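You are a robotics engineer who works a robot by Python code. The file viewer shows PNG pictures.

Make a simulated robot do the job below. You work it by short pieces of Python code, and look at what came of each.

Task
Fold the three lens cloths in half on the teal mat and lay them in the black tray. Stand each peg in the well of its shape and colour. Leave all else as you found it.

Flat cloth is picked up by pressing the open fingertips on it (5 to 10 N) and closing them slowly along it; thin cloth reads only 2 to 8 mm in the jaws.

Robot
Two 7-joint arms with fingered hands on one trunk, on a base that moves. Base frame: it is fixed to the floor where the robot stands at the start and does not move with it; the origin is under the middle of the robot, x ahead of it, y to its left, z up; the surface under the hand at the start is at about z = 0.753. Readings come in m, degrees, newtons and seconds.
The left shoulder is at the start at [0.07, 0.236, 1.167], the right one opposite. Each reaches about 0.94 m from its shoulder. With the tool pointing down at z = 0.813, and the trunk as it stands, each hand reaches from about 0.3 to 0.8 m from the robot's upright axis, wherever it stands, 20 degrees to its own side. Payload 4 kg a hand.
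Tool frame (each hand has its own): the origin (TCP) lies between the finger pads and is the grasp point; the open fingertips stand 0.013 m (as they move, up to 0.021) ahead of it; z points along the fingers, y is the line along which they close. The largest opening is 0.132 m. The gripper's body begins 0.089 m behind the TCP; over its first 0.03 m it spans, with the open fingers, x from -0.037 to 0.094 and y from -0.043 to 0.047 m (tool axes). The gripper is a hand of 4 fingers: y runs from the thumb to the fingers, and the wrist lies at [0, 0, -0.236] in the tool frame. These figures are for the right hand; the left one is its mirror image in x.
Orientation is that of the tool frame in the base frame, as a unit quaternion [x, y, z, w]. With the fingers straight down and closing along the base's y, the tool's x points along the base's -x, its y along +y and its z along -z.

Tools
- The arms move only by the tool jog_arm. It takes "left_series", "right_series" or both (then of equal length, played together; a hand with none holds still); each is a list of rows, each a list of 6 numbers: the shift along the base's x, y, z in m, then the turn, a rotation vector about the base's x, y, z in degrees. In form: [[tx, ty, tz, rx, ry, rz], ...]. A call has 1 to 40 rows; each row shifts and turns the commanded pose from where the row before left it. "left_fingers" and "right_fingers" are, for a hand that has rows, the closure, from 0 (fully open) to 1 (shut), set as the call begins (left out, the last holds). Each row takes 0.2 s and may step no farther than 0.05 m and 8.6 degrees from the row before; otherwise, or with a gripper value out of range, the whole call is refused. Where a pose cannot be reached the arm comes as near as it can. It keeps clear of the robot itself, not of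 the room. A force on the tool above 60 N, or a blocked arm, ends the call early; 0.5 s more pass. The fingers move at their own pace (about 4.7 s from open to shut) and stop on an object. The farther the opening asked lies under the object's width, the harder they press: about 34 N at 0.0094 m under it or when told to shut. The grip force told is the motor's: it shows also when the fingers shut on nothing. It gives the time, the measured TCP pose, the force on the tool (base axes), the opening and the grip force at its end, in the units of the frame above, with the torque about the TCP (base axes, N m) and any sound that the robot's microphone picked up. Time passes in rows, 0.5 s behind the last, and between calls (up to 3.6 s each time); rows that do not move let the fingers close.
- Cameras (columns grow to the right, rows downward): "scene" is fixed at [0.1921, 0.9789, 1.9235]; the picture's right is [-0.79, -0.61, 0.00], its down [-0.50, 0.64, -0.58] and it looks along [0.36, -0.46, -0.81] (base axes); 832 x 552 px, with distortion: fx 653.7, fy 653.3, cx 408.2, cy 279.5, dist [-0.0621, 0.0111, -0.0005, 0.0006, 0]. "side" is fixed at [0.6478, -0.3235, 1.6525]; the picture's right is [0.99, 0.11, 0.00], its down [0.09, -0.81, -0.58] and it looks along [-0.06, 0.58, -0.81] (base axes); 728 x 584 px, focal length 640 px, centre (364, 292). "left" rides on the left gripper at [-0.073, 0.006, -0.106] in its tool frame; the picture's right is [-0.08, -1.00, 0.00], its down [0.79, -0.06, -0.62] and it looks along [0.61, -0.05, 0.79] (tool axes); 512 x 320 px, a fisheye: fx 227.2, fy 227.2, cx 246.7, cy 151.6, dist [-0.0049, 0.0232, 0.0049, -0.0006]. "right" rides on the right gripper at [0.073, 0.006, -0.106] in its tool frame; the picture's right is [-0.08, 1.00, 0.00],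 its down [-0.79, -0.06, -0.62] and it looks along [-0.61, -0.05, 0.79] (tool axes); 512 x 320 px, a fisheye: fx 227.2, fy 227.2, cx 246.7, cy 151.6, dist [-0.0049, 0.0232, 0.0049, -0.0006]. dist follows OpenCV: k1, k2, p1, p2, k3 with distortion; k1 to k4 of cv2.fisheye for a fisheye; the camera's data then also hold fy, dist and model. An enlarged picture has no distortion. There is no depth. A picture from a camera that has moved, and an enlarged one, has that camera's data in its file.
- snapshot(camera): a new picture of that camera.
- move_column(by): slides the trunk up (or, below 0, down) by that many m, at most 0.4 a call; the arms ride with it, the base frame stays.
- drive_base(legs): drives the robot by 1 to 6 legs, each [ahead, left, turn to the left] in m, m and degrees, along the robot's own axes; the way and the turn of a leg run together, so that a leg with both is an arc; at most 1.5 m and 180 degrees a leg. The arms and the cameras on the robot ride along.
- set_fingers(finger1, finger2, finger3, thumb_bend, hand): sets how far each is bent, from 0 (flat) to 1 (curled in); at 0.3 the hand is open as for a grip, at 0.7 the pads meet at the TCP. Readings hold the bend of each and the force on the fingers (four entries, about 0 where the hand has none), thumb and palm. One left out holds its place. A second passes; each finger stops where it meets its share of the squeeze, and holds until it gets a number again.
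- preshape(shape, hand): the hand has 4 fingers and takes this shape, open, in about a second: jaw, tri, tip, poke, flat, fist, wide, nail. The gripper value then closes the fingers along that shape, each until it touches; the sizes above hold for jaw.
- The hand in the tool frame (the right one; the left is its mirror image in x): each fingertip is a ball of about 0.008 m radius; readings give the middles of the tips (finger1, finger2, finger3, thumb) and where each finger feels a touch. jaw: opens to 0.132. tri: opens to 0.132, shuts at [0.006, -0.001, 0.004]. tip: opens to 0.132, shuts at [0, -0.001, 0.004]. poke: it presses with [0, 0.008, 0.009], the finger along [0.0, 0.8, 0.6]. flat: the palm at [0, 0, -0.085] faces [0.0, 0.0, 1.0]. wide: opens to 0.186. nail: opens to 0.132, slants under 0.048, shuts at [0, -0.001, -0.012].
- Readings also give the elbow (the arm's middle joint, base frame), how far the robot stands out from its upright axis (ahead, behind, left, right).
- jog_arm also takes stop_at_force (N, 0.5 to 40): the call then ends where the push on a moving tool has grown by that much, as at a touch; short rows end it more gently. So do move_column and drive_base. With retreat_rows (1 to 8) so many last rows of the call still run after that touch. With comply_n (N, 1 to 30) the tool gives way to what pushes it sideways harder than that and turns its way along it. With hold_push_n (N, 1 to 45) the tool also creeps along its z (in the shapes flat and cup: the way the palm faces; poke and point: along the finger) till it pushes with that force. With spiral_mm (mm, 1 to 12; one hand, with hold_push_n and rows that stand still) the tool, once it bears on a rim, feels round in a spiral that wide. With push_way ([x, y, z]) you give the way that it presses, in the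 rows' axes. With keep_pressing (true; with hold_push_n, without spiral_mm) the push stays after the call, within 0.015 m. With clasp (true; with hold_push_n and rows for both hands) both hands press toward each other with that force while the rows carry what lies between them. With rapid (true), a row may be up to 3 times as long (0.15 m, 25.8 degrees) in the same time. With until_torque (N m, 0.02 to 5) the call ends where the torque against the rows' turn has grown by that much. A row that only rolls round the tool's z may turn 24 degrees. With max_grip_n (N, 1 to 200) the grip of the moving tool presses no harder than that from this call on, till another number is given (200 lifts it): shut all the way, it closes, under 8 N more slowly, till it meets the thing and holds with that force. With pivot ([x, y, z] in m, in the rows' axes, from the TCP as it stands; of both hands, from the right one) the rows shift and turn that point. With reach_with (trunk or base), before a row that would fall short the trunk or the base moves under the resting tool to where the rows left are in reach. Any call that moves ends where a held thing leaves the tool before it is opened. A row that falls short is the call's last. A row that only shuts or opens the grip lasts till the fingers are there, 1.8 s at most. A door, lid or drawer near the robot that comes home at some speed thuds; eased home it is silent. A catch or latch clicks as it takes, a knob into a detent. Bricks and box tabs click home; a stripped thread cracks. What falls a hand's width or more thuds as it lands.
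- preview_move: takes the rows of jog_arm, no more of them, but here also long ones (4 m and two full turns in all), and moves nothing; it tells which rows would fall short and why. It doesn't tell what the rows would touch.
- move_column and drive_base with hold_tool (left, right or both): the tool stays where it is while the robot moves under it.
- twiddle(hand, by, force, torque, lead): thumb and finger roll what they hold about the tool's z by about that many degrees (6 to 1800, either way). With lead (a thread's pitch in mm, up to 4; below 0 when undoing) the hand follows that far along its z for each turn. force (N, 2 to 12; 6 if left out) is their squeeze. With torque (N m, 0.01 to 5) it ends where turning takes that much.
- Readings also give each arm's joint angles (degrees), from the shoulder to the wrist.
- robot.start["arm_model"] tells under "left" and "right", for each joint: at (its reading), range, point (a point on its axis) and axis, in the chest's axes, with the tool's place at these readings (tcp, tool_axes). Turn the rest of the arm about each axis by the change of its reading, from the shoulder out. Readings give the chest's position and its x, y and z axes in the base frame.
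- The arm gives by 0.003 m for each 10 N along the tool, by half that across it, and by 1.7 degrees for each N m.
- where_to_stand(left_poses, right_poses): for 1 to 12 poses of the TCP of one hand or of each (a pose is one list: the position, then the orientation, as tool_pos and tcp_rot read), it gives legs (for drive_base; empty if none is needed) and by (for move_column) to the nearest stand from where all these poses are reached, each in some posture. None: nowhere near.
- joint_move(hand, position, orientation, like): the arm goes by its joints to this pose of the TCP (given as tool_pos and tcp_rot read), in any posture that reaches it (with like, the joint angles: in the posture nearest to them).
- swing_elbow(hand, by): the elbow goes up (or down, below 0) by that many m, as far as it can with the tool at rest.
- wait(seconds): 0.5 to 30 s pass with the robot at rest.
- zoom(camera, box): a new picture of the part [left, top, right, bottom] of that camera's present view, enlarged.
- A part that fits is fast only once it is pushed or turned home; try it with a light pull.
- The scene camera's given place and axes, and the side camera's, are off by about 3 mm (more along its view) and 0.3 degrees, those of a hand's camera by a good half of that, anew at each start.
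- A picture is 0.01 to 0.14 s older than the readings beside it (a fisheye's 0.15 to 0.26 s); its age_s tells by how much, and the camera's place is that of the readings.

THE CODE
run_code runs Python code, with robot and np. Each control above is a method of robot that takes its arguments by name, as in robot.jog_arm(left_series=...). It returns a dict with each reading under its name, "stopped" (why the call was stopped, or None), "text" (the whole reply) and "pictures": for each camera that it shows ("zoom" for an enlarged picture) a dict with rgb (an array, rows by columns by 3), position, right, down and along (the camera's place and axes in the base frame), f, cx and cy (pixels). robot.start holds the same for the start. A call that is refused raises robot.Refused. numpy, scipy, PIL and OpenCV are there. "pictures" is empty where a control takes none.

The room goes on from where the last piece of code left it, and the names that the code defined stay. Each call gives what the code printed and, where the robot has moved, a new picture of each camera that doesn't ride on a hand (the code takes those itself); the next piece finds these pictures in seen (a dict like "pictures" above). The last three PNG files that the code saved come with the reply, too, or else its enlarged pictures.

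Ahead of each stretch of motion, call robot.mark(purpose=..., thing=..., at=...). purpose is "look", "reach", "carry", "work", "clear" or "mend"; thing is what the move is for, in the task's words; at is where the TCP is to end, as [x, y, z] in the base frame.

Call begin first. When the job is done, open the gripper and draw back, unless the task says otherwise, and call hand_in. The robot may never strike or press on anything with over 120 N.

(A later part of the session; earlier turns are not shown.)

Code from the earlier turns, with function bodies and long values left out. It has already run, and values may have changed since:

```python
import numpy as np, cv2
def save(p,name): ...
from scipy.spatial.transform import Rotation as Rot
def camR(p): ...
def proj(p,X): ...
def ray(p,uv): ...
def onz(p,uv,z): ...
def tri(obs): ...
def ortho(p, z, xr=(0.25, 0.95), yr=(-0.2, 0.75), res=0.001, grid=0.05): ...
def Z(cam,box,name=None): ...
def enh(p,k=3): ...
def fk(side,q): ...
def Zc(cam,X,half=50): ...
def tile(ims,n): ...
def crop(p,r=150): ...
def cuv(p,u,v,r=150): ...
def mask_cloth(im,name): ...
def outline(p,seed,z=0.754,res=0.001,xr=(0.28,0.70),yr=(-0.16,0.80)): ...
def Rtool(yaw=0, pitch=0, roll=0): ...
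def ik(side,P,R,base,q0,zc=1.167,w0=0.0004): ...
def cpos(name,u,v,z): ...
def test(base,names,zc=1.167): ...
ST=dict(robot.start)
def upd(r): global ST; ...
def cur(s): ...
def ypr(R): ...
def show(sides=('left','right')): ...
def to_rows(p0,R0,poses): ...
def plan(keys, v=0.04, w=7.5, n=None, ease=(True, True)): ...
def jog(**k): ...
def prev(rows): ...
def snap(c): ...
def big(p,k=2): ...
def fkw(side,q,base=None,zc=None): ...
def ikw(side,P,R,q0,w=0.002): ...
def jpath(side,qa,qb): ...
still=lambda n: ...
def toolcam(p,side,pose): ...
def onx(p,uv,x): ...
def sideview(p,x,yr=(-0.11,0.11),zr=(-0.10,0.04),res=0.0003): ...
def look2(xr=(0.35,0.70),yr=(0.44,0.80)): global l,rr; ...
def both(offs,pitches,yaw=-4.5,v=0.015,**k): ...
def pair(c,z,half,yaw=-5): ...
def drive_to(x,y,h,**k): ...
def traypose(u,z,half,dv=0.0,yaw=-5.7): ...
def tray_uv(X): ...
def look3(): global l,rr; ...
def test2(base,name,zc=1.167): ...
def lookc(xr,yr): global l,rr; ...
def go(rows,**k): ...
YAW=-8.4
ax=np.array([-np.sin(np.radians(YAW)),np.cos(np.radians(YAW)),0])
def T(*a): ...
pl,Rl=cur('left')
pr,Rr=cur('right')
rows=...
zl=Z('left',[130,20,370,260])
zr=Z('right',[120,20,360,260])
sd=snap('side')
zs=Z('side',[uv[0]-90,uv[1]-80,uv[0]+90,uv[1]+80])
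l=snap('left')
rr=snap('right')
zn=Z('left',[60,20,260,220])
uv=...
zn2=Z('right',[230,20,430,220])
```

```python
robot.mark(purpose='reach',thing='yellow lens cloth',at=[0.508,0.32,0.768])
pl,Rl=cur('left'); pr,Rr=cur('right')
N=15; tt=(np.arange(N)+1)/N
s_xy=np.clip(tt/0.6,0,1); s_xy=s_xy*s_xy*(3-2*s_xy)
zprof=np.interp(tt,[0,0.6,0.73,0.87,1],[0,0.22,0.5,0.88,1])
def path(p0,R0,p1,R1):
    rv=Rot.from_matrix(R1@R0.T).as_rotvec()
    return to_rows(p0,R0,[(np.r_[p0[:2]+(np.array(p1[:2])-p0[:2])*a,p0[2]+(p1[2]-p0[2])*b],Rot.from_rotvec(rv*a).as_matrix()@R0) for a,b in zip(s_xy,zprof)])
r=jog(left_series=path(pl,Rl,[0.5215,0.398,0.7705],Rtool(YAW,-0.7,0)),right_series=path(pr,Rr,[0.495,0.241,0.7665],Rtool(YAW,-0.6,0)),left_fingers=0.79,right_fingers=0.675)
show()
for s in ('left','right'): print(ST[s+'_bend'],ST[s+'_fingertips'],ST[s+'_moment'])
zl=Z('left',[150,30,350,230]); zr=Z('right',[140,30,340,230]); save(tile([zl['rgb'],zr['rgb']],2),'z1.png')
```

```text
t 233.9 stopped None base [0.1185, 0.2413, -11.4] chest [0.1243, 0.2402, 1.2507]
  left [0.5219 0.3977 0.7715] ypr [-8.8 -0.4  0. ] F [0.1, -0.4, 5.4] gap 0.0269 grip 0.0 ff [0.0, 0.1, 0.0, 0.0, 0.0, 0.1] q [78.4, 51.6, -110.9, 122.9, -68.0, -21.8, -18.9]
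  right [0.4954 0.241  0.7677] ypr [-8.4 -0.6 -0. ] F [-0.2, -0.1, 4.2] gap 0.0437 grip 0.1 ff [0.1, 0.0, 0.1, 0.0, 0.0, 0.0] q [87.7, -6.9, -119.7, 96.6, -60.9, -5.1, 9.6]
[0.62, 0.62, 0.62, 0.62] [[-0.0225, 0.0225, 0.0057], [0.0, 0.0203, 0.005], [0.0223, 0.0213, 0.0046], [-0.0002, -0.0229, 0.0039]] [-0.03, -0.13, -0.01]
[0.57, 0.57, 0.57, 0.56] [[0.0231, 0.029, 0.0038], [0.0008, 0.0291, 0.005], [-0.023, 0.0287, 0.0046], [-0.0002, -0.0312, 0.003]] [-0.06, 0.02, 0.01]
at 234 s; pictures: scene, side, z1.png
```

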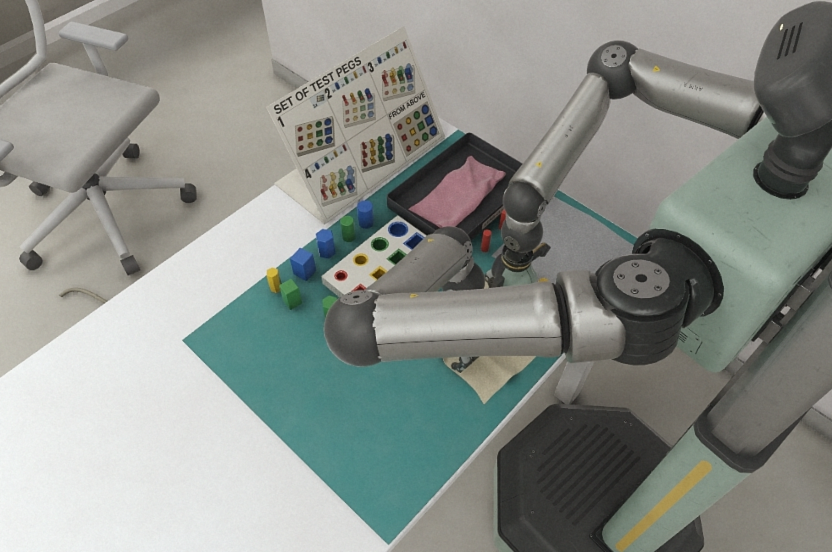

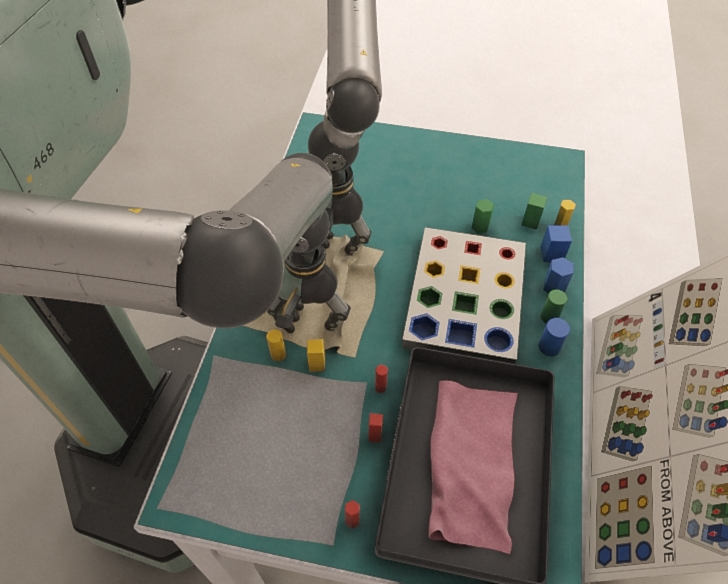

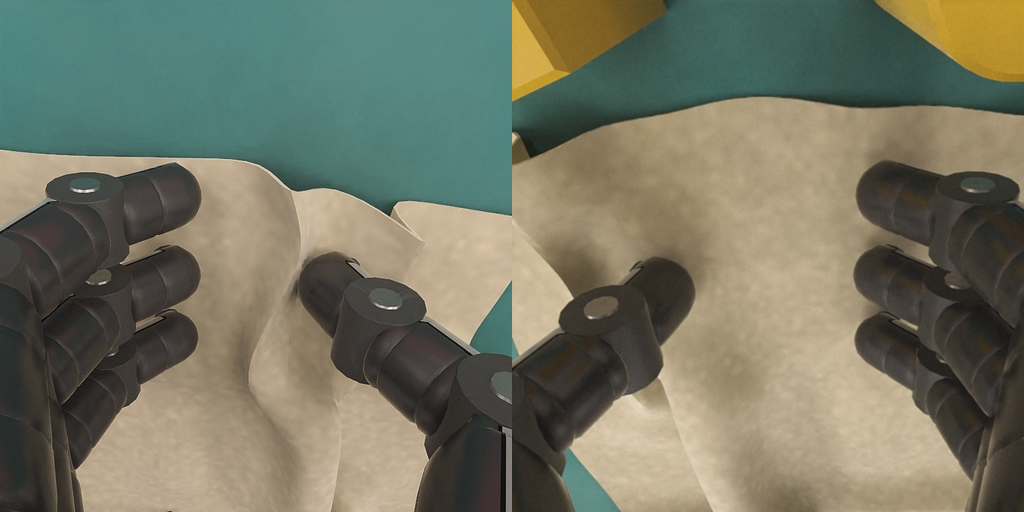

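```python
robot.mark(purpose='work',thing='yellow lens cloth',at=[0.508,0.32,0.769])
r=jog(left_series=[[0,0,0,*(-ax*0.55)]]+still(1),right_series=[[0,0,0,*(ax*0.3)]]+still(1),hold_push_n=5)
for s in ('left','right'): print(ST[s+'_force'],ST[s+'_moment'])
r=jog(left_series=still(2),right_series=still(2),left_fingers=0.9,right_fingers=0.86,hold_push_n=5)
show()
for s in ('left','right'): print(ST[s+'_bend'],ST[s+'_fingertips'],ST[s+'_moment'])
zl=Z('left',[170,50,330,210]); zr=Z('right',[160,50,320,210]); save(tile([zl['rgb'],zr['rgb']],2),'z1.png')
sd=snap('side'); uv=proj(sd,[0.50,0.32,0.755])[0]
zs=Z('side',[uv[0]-90,uv[1]-80,uv[0]+90,uv[1]+80]); save(zs,'z2.png')
```

```text
[0.1, 0.7, 4.4] [0.0, 0.0, 0.01]
[-0.1, -0.6, 5.8] [-0.09, -0.14, -0.01]
t 236.9 stopped None base [0.1185, 0.2413, -11.4] chest [0.1235, 0.2405, 1.2506]
  left [0.5201 0.3977 0.7703] ypr [-8.7 -0.3 -0. ] F [-2.3, -0.1, 7.6] gap 0.0077 grip 1.2 ff [0.0, 0.0, 0.0, 0.0, 0.0, 0.0] q [78.1, 51.6, -110.9, 123.0, -67.9, -22.2, -18.8]
  right [0.4948 0.2412 0.7665] ypr [-8.4 -0.7  0.1] F [-0.9, 1.4, 6.2] gap 0.0073 grip 1.2 ff [0.0, 0.0, 0.0, 0.0, 0.1, 0.1] q [87.5, -6.9, -119.7, 96.6, -60.7, -5.2, 9.5]
[0.71, 0.69, 0.69, 0.68] [[-0.0233, 0.0073, 0.0059], [0.0003, 0.0098, 0.0047], [0.0231, 0.0107, 0.0036], [-0.0001, -0.0112, 0.0016]] [0.04, 0.12, 0.0]
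[0.69, 0.69, 0.69, 0.69] [[0.0232, 0.0103, 0.0041], [0.0003, 0.0103, 0.0046], [-0.0238, 0.0099, 0.0039], [-0.0001, -0.0077, 0.0017]] [-0.04, 0.03, 0.02]
at 237 s; pictures: scene, side, z1.png, z2.png
```

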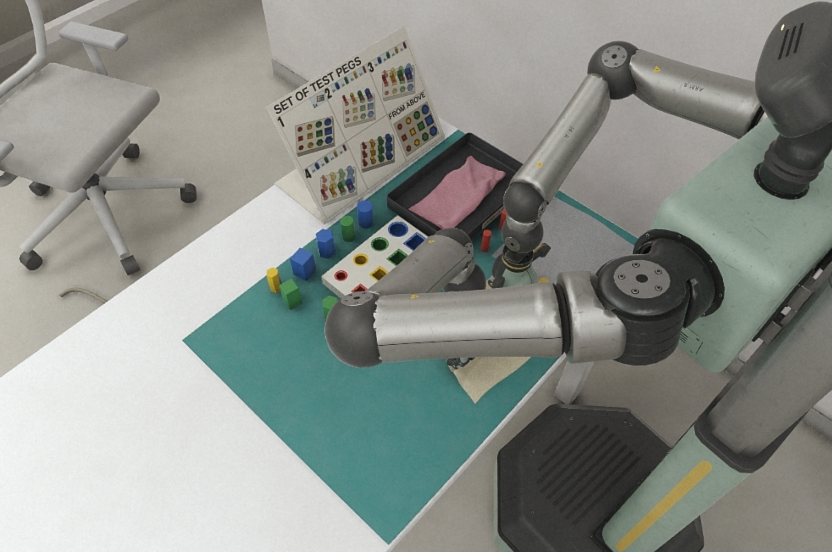

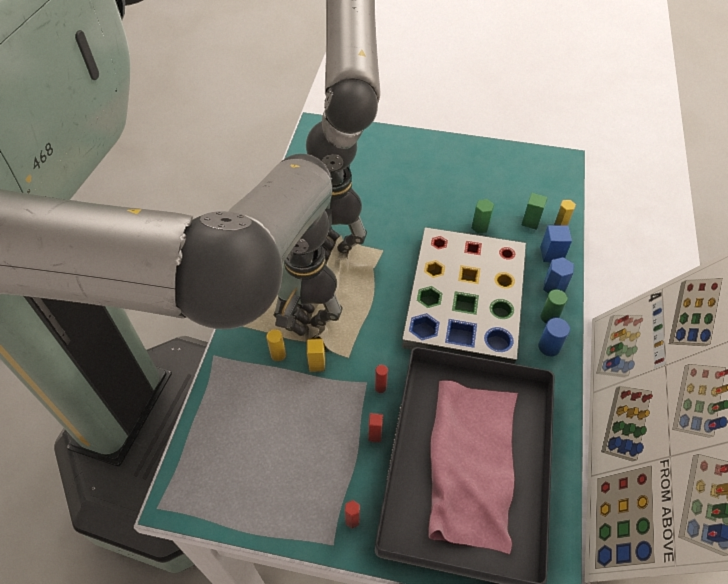

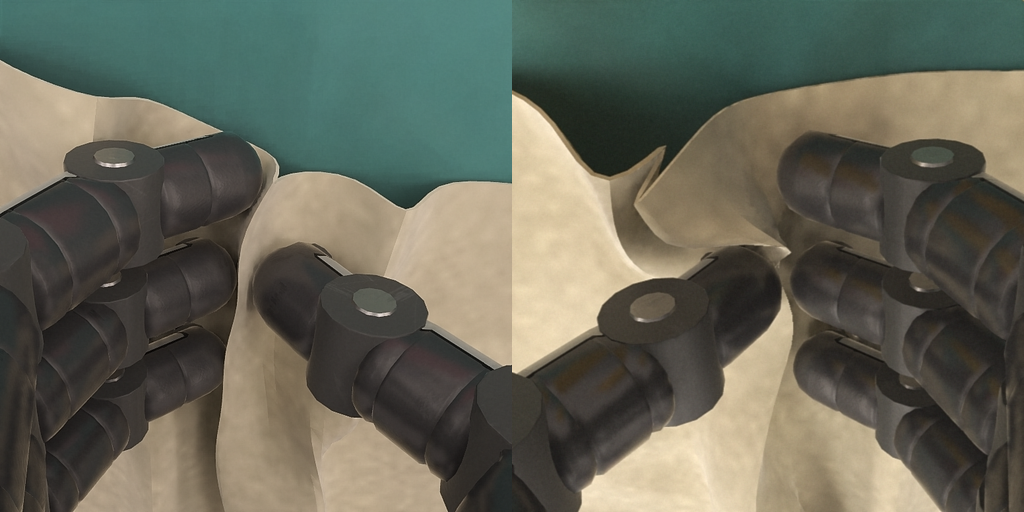

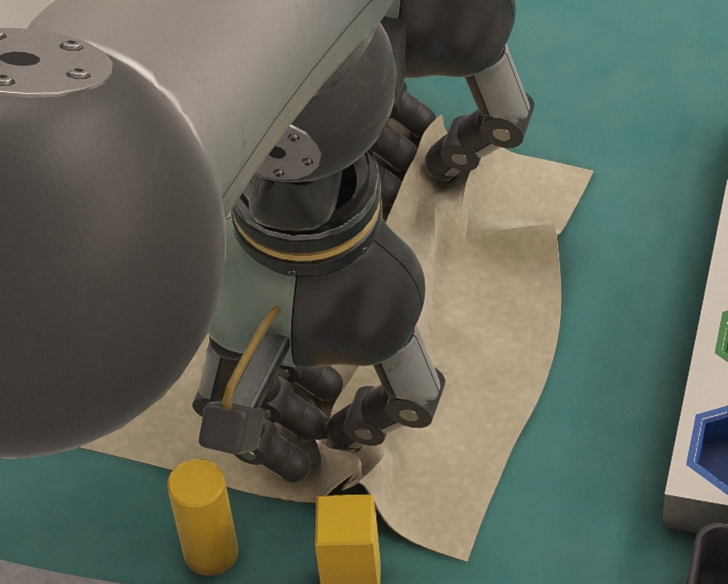

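```python
r=robot.set_fingers(finger1=0.68,finger2=0.73,finger3=0.68,thumb_bend=0.72,hand='left'); upd(r)
r=robot.set_fingers(finger1=0.68,finger2=0.73,finger3=0.68,thumb_bend=0.72,hand='right'); upd(r)
show(); print(ST['left_bend'],ST['right_bend'])
robot.mark(purpose='work',thing='yellow lens cloth',at=[0.508,0.32,0.80])
rows=[[0,0,z,0,0,0] for z in (0.002,0.004,0.007,0.008,0.007,0.004)]
r=jog(left_series=rows,right_series=rows)
show(); print(ST['left_bend'],ST['right_bend'])
zl=Z('left',[150,30,350,230]); zr=Z('right',[140,30,340,230]); save(tile([zl['rgb'],zr['rgb']],2),'z1.png')
sd=snap('side'); uv=proj(sd,[0.50,0.32,0.755])[0]
zs=Z('side',[uv[0]-90,uv[1]-80,uv[0]+90,uv[1]+80]); save(zs,'z2.png')
```

```text
t 239.0 stopped None base [0.1185, 0.2413, -11.4] chest [0.1238, 0.2405, 1.2506]
  left [0.522  0.3974 0.771 ] ypr [-8.8  0.1 -0.1] F [1.0, 0.0, 8.6] gap 0.015 grip 0.0 ff [0.1, 0.1, 0.0, 0.0, 0.0, 0.1] q [78.2, 51.8, -110.8, 123.0, -67.7, -22.4, -19.0]
  right [0.4951 0.2412 0.767 ] ypr [-8.4 -0.7  0.1] F [-0.8, 1.1, 7.5] gap 0.0143 grip 0.0 ff [0.0, 0.0, 0.0, 0.1, 0.0, 0.0] q [87.6, -6.9, -119.7, 96.7, -60.8, -5.2, 9.6]
[0.69, 0.7, 0.67, 0.7] [0.69, 0.69, 0.69, 0.71]
t 240.7 stopped None base [0.1185, 0.2413, -11.4] chest [0.1249, 0.2404, 1.2504]
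  left [0.5215 0.3974 0.8008] ypr [-8.8 -0.   0.2] F [0.0, -0.1, 0.1] gap 0.0157 grip 0.0 ff [0.0, 0.0, 0.1, 0.0, 0.1, 0.0] q [81.3, 52.7, -109.0, 126.9, -72.0, -19.7, -15.2]
  right [0.4964 0.2405 0.7965] ypr [-8.4 -0.5 -0. ] F [-0.4, 0.3, -0.2] gap 0.0154 grip 0.1 ff [0.1, 0.0, 0.0, 0.0, 0.0, 0.0] q [90.6, -5.8, -116.8, 99.9, -63.3, -3.6, 11.5]
[0.68, 0.7, 0.68, 0.7] [0.68, 0.71, 0.69, 0.7]
at 241 s; pictures: scene, side, z1.png, z2.png
```

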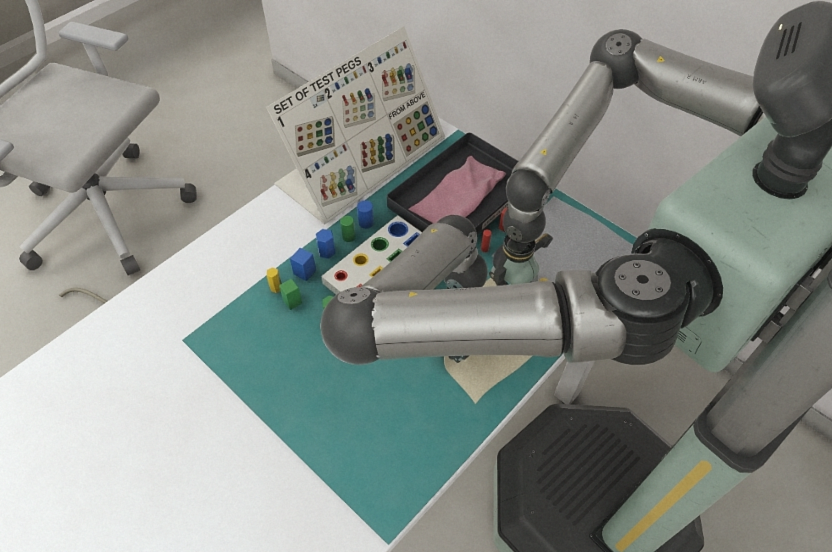

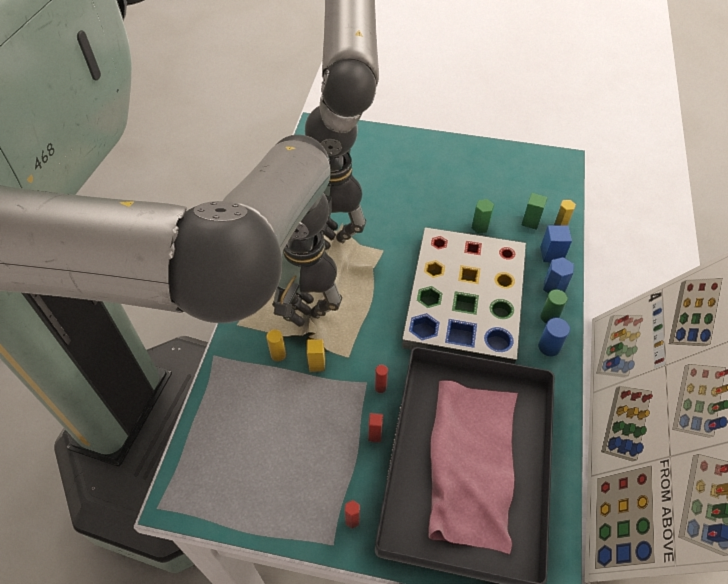

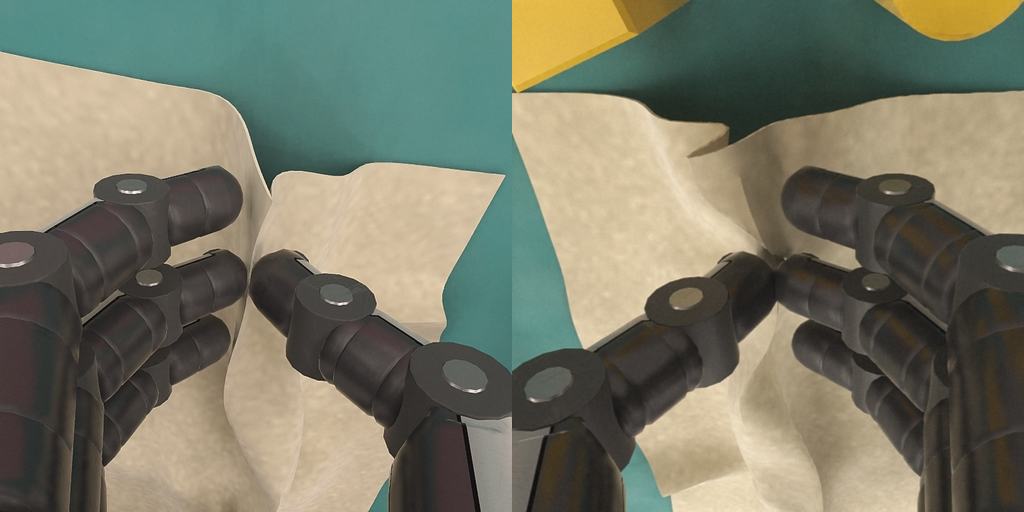

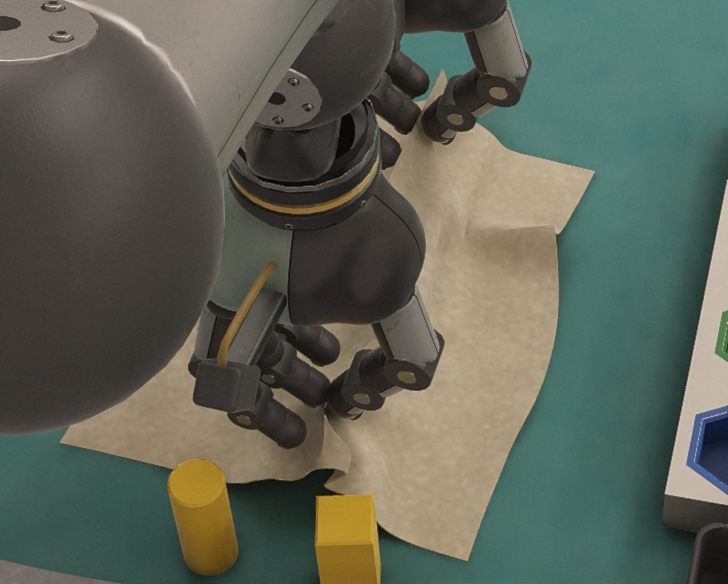

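```python
robot.mark(purpose='work',thing='yellow lens cloth',at=[0.575,0.33,0.885])
Ry=Rtool(YAW,0,0)
rows=plan({'left':[([0.538,0.408,0.850],Ry),([0.592,0.411,0.888],Rtool(YAW,3,0))],'right':[([0.513,0.244,0.846],Ry),([0.567,0.243,0.884],Rtool(YAW,3,0))]},v=0.014)
print(len(rows['left_series']))
r=go(rows)
show(); print(ST['left_bend'],ST['right_bend'])
zl=Z('left',[130,20,370,260]); zr=Z('right',[120,20,360,260]); save(tile([zl['rgb'],zr['rgb']],2),'z1.png')
sd=snap('side'); uv=proj(sd,[0.57,0.32,0.82])[0]
zs=Z('side',[uv[0]-100,uv[1]-90,uv[0]+100,uv[1]+90]); save(zs,'z2.png')
sc=snap('scene'); uv=proj(sc,[0.57,0.36,0.80])[0]
zc=Z('scene',[uv[0]-90,uv[1]-60,uv[0]+90,uv[1]+60]); save(zc,'z3.png')
```

```text
11
STOPPED: stopped in row 11 (right hand): the held thing left the tool; the commanded pose is now the measured one
t 244.4 stopped stopped in row 11 (right hand): the held thing left the tool; the commanded pose is now the measured one base [0.1185, 0.2413, -11.4] chest [0.1252, 0.2404, 1.2509]
  left [0.5923 0.4111 0.8876] ypr [-8.3  3.  -0.2] F [0.2, -0.1, 0.1] gap 0.0157 grip 0.1 ff [0.1, 0.0, 0.0, 0.0, 0.0, 0.0] q [99.2, 55.6, -111.4, 125.2, -74.6, -6.6, -18.7]
  right [0.5662 0.243  0.8838] ypr [-8.4  2.9  0.1] F [-0.6, 0.1, 0.1] gap 0.015 grip 0.0 ff [0.1, 0.1, 0.0, 0.0, 0.0, 0.1] q [99.9, -5.1, -110.5, 95.3, -68.1, 4.8, 7.0]
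[0.68, 0.7, 0.68, 0.7] [0.68, 0.71, 0.69, 0.71]
at 246 s; pictures: scene, side, z1.png, z2.png, z3.png
```

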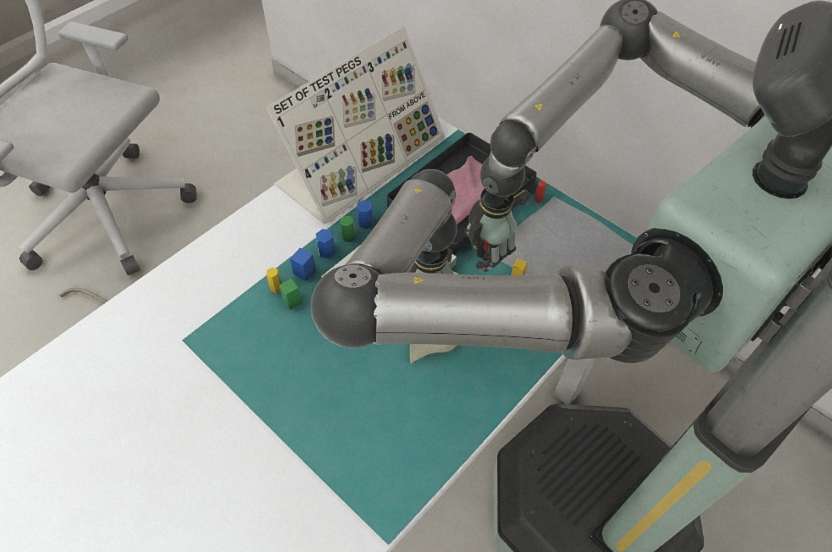

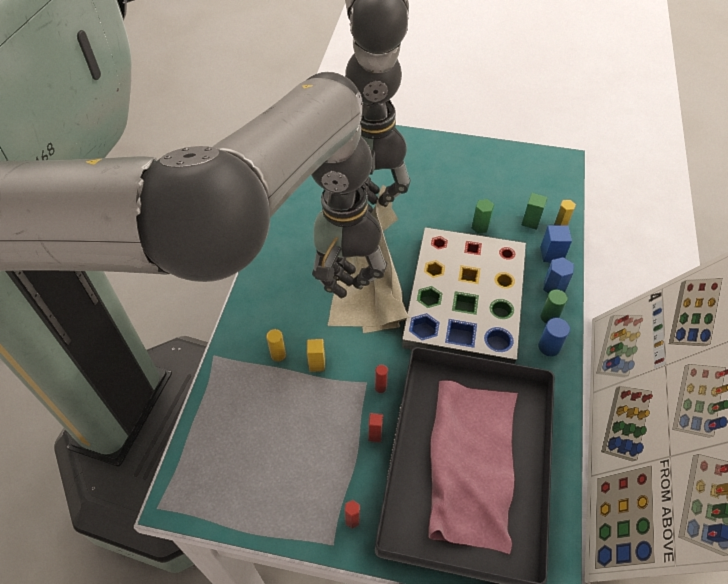

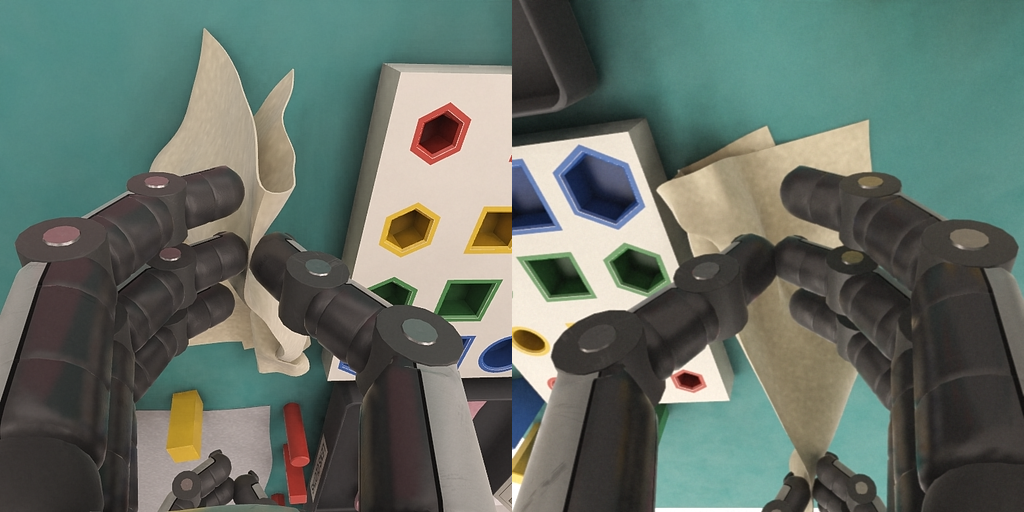

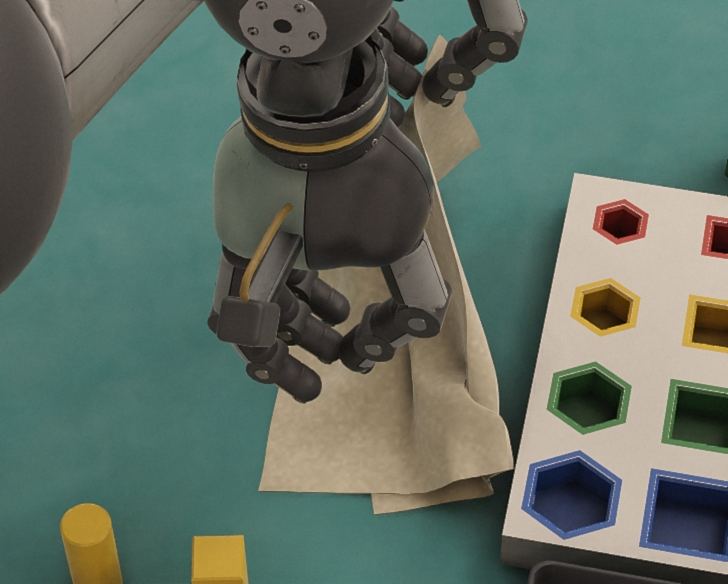

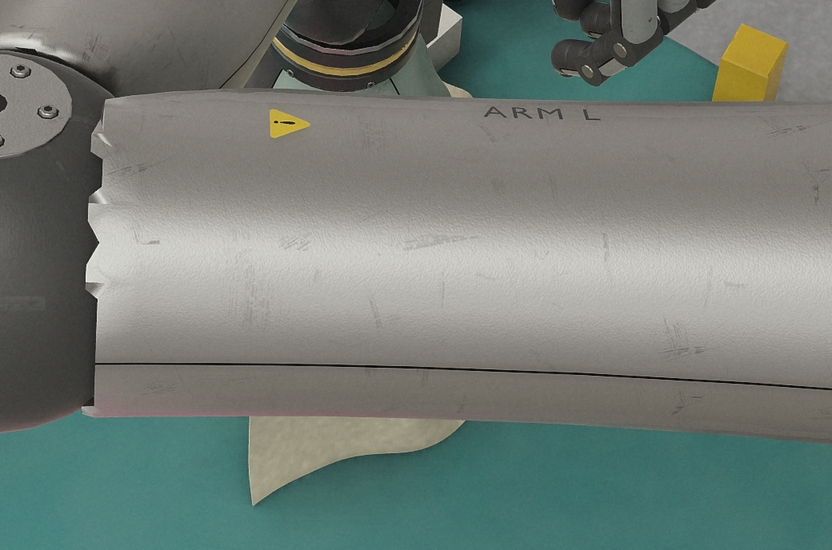

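```python
o=lambda u,v:(u-512,v)
print('fold end'); T((zr,o(659,187)),(zs,(513,465)))
print('top corner'); T((zr,o(868,121)),(zs,(260,490)))
print('bottom corner'); T((zr,o(767,127)),(zs,(374,513)))
print('bottom fold'); T((zr,o(680,170)),(zs,(493,493)))
print('left near corner'); T((zl,(205,28)),(zc,(254,505)))
print('left far corner'); T((zl,(293,68)),(zs,(480,147)))
print('left fold end'); T((zl,(258,190)),(zs,(440,36)))
print('ridge'); T((zr,o(735,255)),(zs,(466,392)))
uv=proj(sd,[0.60,0.27,0.77])[0]
zs2=Z('side',[uv[0]-55,uv[1]-50,uv[0]+55,uv[1]+40]); save(zs2,'z2.png')
zr2=Z('right',[170,60,310,200]); zl2=Z('left',[190,130,310,250]); save(tile([zl2['rgb'],zr2['rgb']],2),'z1.png')
```

```text
fold end
[0.6519 0.2487 0.7783] [0.0024 0.0024]
top corner
[0.5234 0.2462 0.7403] [0.0003 0.0003]
bottom corner
[0.5842 0.2356 0.7452] [0.0003 0.0003]
bottom fold
[0.6438 0.2472 0.7556] [0.0008 0.0008]
left near corner
[0.5799 0.4648 0.728 ] [0.0003 0.0003]
left far corner
[0.6204 0.4511 0.7908] [0.0009 0.0009]
left fold end
[0.5966 0.4369 0.8881] [0.0005 0.0005]
ridge
[0.6257 0.31   0.7594] [0.0028 0.0028]
at 248 s; pictures: z2.png, z1.png
```

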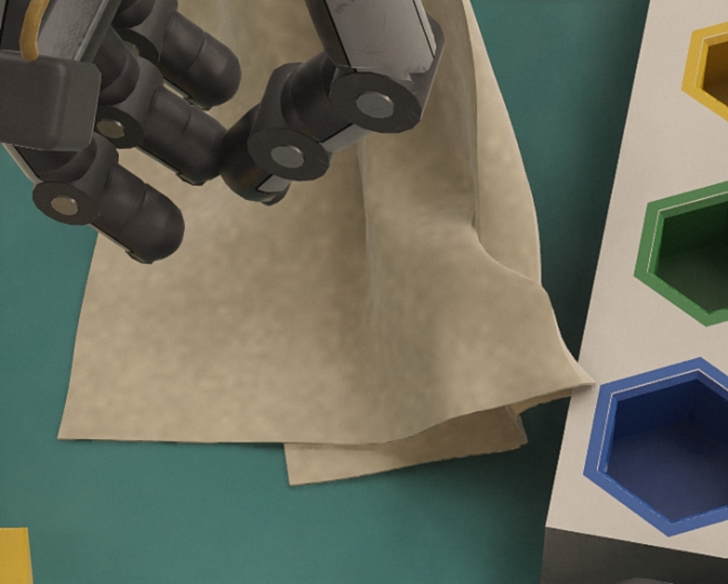

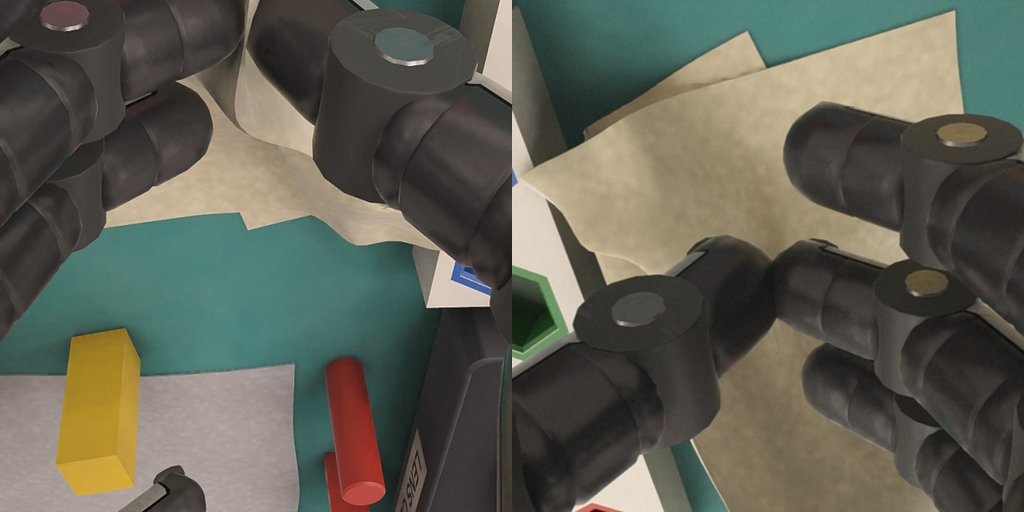

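```python
robot.mark(purpose='mend',thing='yellow lens cloth',at=[0.53,0.455,0.888])
rows=plan({'left':[([0.528,0.456,0.888],Rtool(8,-6,0))],'right':[([0.590,0.275,0.866],Rtool(10,0,0))]},v=0.012)
print(len(rows['left_series']))
r=go(rows,right_fingers=0.6)
show(); print(ST['left_bend'],ST['right_bend'])
def views(c=(0.58,0.34,0.79),h=85):
    global zl,zr,zs,sd,l,rr
    zl=Z('left',[130,20,370,260]); zr=Z('right',[120,20,360,260]); save(tile([zl['rgb'],zr['rgb']],2),'z1.png')
    sd=snap('side'); uv=proj(sd,list(c))[0]
    zs=Z('side',[uv[0]-h*1.1,uv[1]-h,uv[0]+h*1.1,uv[1]+h]); save(zs,'z2.png')
views()
```

```text
9
t 249.8 stopped None base [0.1185, 0.2413, -11.4] chest [0.1252, 0.2412, 1.2508]
  left [0.5277 0.456  0.888 ] ypr [ 8.  -5.9  0. ] F [0.4, 0.0, 0.2] gap 0.0157 grip 0.1 ff [0.1, 0.1, 0.0, 0.1, 0.0, 0.1] q [102.6, 64.5, -115.8, 131.1, -76.1, 0.4, -5.7]
  right [0.5898 0.2752 0.8659] ypr [ 9.8 -0.   0. ] F [-0.5, 0.0, -0.3] gap 0.0522 grip 0.0 ff [0.1, 0.0, 0.0, 0.0, 0.0, 0.1] q [99.2, -12.4, -114.7, 82.4, -64.5, 12.1, -15.7]
[0.68, 0.7, 0.68, 0.7] [0.54, 0.54, 0.54, 0.54]
at 250 s; pictures: scene, side, z1.png, z2.png
```

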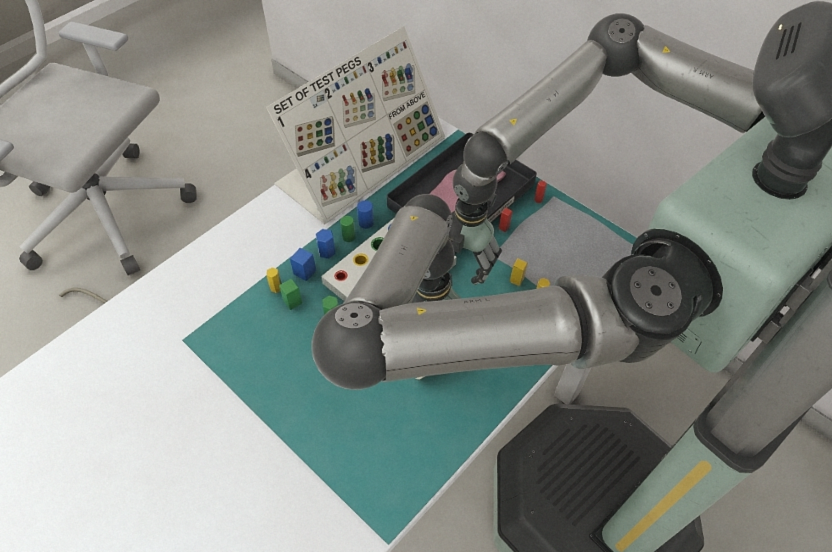

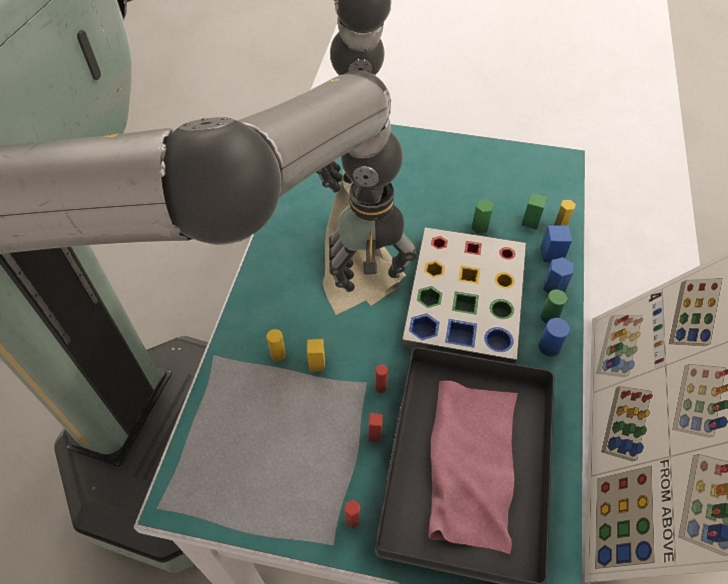

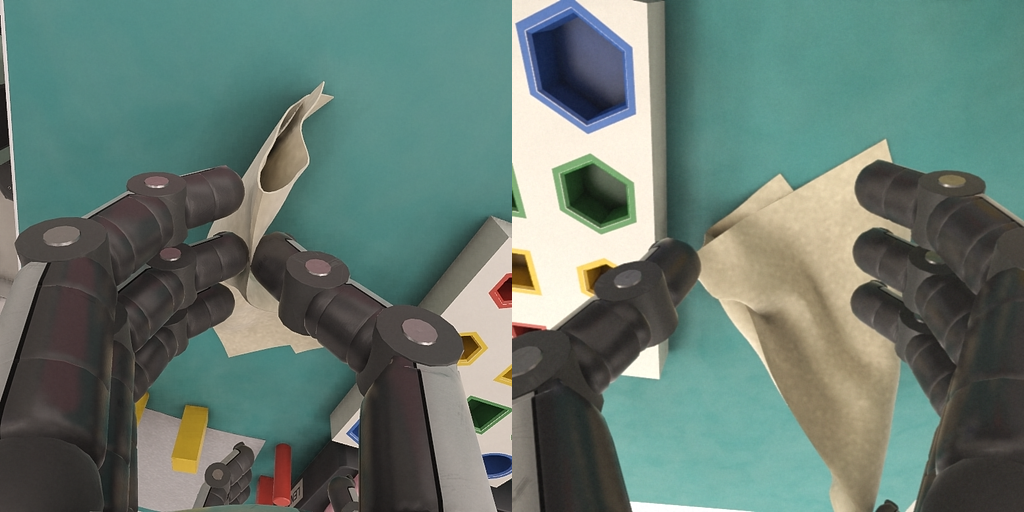

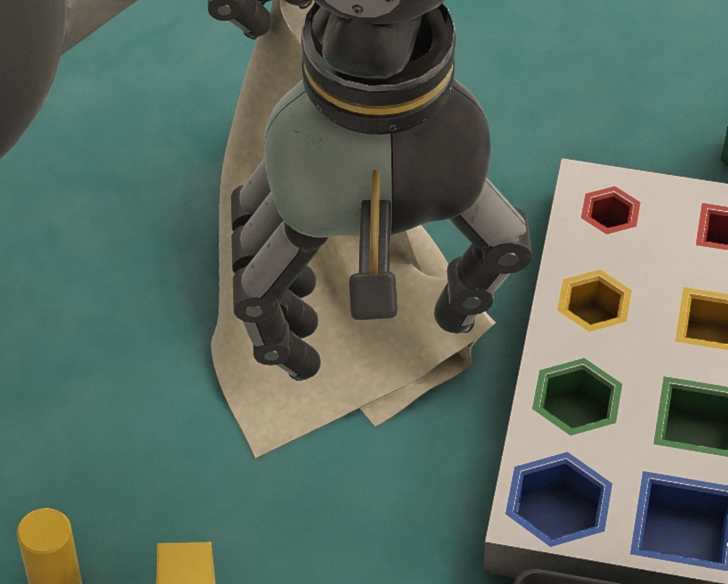

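```python
zr2=Z('right',[185,80,305,200]); 
uv=proj(sd,[0.61,0.31,0.77])[0]
zs2=Z('side',[uv[0]-45,uv[1]-40,uv[0]+45,uv[1]+35]); save(zs2,'z2.png')
zl2=Z('left',[210,130,330,250]); save(tile([zl2['rgb'],zr2['rgb']],2),'z1.png')
print('top corner'); T((zr,o(886,139)),(zs,(256,458)))
print('bottom corner'); T((zr,o(780,174)),(zs,(376,426)))
print('tip'); T((zr,o(700,250)),(zs,(495,322)))
print('bottom fold'); T((zr,o(708,232)),(zs,(470,365)))
print(np.round(onz(zs,(256,458),0.754),4),np.round(onz(zr,o(886,139),0.754),4))
```

```text
top corner
[0.5336 0.2667 0.7442] [0.0009 0.0009]
bottom corner
[0.5915 0.2966 0.7371] [0.0005 0.0005]
tip
[0.6446 0.3565 0.7472] [0.0038 0.0038]
bottom fold
[0.6362 0.3367 0.7443] [0.0022 0.0022]
[[0.5357 0.2598 0.754 ]] [[0.5355 0.2644 0.754 ]]
at 255 s; pictures: z2.png, z1.png
```

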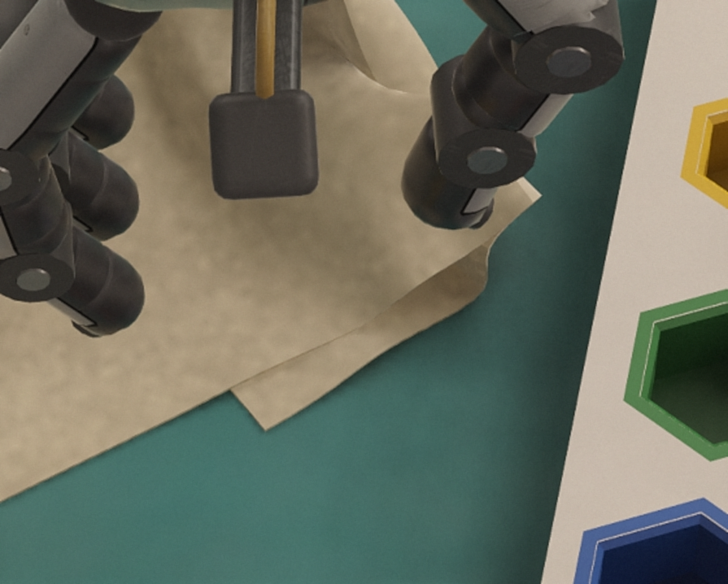

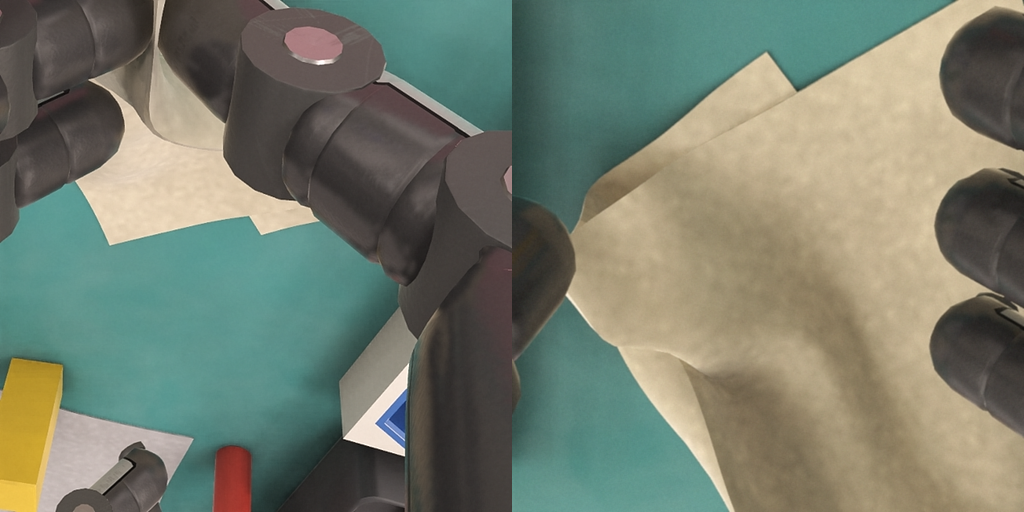

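```python
robot.mark(purpose='mend',thing='yellow lens cloth',at=[0.487,0.478,0.893])
rows=plan({'left':[([0.487,0.478,0.893],Rtool(22,-16,0))],'right':[([0.585,0.345,0.850],Rtool(36,0,0))]},v=0.013)
print(len(rows['left_series']))
r=go(rows)
show(); print(ST['left_bend'],ST['right_bend'])
views((0.56,0.39,0.79))
zr2=Z('right',[185,80,305,200]); save(zr2,'z3.png')
```

```text
8
t 256.8 stopped None base [0.1185, 0.2413, -11.4] chest [0.1253, 0.2417, 1.2508]
  left [0.487  0.4782 0.8929] ypr [ 22.2 -16.1   0.3] F [0.3, -0.1, 0.1] gap 0.0161 grip 0.1 ff [0.0, 0.1, 0.1, 0.0, 0.0, 0.0] q [102.3, 72.8, -115.5, 131.0, -77.4, 9.7, 0.3]
  right [0.5853 0.3444 0.8493] ypr [36.1 -0.2  0.3] F [-0.6, 0.2, 0.0] gap 0.0522 grip 0.2 ff [0.0, 0.0, 0.1, 0.0, 0.0, 0.1] q [92.7, -23.1, -111.5, 67.5, -69.7, 10.9, -45.5]
[0.68, 0.7, 0.68, 0.7] [0.54, 0.54, 0.54, 0.54]
at 258 s; pictures: scene, side, z1.png, z2.png, z3.png
```

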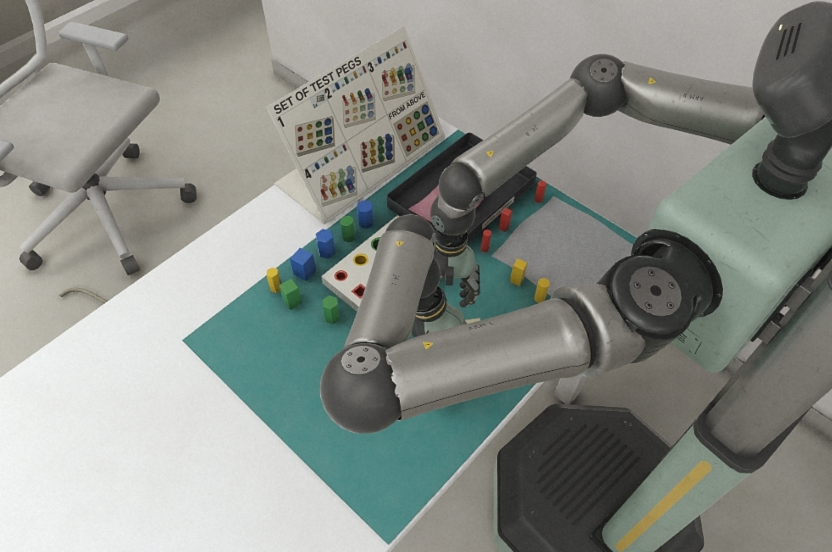

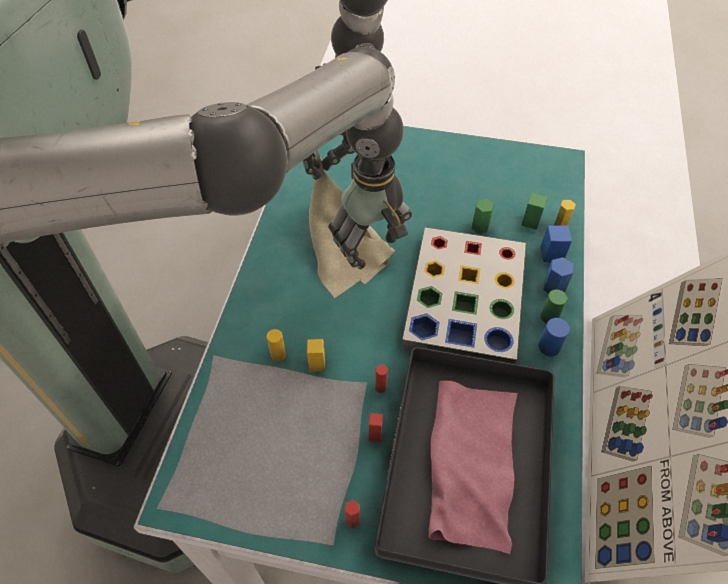

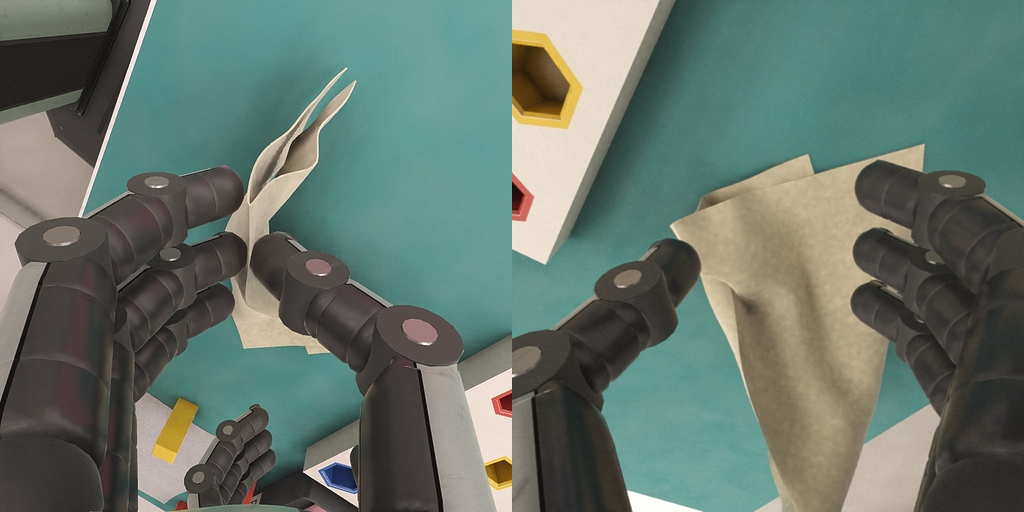

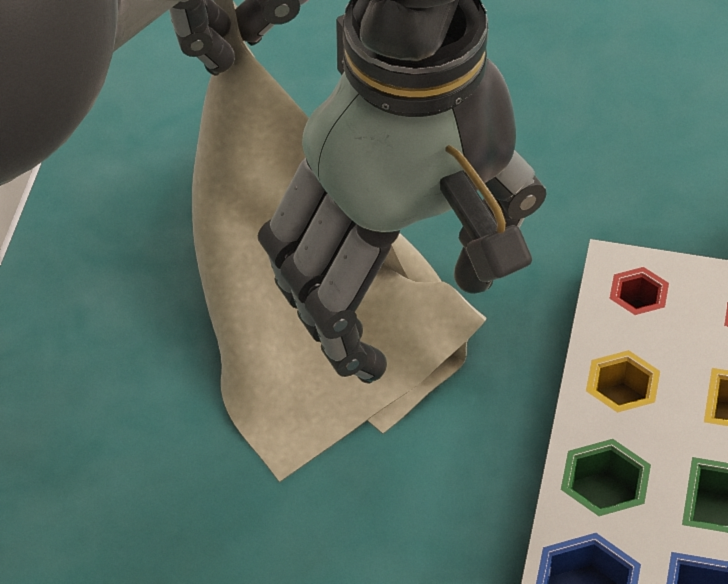

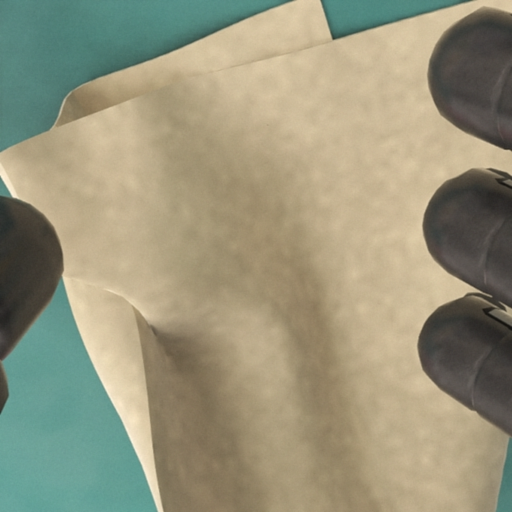

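```python
print('tip'); T((zr,o(670,223)),(zs,(487,319)))
print('lip2'); T((zr2,(63,277)),(zs,(443,282)))
print('kink'); T((zr2,(150,327)),(zs,(405,278)))
print('bottom fold'); T((zr2,(68,93)),(zs,(465,362)))
print('top corner'); T((zr,o(924,144)),(zs,(280,481)))
print('bot corner'); T((zr,o(808,155)),(zs,(384,432)))
for z in (0.753,0.765,0.775,0.785):
    print(z,'tip',np.round(onz(zr,o(670,223),z)[0],3),np.round(onz(zs,(487,319),z)[0],3),'lip2',np.round(onz(zr2,(63,277),z)[0],3),np.round(onz(zs,(443,282),z)[0],3),'kink',np.round(onz(zr2,(150,327),z)[0],3),np.round(onz(zs,(405,278),z)[0],3))
print(np.round(onz(zr,o(924,144),0.753),3),np.round(onz(zs,(280,481),0.753),3),np.round(onz(zr,o(808,155),0.753),3),np.round(onz(zs,(384,432),0.753),3))
sc=snap('scene'); uv=proj(sc,[0.60,0.38,0.77])[0]
zc=Z('scene',[uv[0]-90,uv[1]-60,uv[0]+90,uv[1]+60]); save(zc,'z3.png')
```

```text
tip
[0.6226 0.429  0.729 ] [0.0005 0.0005]
lip2
[0.5966 0.4235 0.7675] [0.0031 0.0031]
kink
[0.5795 0.3997 0.7991] [0.0046 0.0046]
bottom fold
[0.6124 0.4021 0.7241] [0.0002 0.0002]
top corner
[0.5263 0.3    0.7467] [0.0019 0.0019]
bot corner
[0.5746 0.3393 0.7416] [0.0015 0.0015]
0.753 tip [0.623 0.414 0.753] [0.623 0.409 0.753] lip2 [0.593 0.438 0.753] [0.597 0.432 0.753] kink [0.564 0.442 0.753] [0.577 0.433 0.753]
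0.765 tip [0.623 0.406 0.765] [0.623 0.4   0.765] lip2 [0.594 0.429 0.765] [0.598 0.422 0.765] kink [0.568 0.432 0.765] [0.578 0.422 0.765]
0.775 tip [0.623 0.399 0.775] [0.623 0.391 0.775] lip2 [0.596 0.421 0.775] [0.599 0.414 0.775] kink [0.571 0.424 0.775] [0.579 0.414 0.775]
0.785 tip [0.624 0.393 0.785] [0.624 0.383 0.785] lip2 [0.598 0.414 0.785] [0.599 0.405 0.785] kink [0.574 0.416 0.785] [0.579 0.406 0.785]
[[0.527 0.3   0.753]] [[0.529 0.294 0.753]] [[0.576 0.337 0.753]] [[0.577 0.33  0.753]]
at 262 s; pictures: z3.png
```

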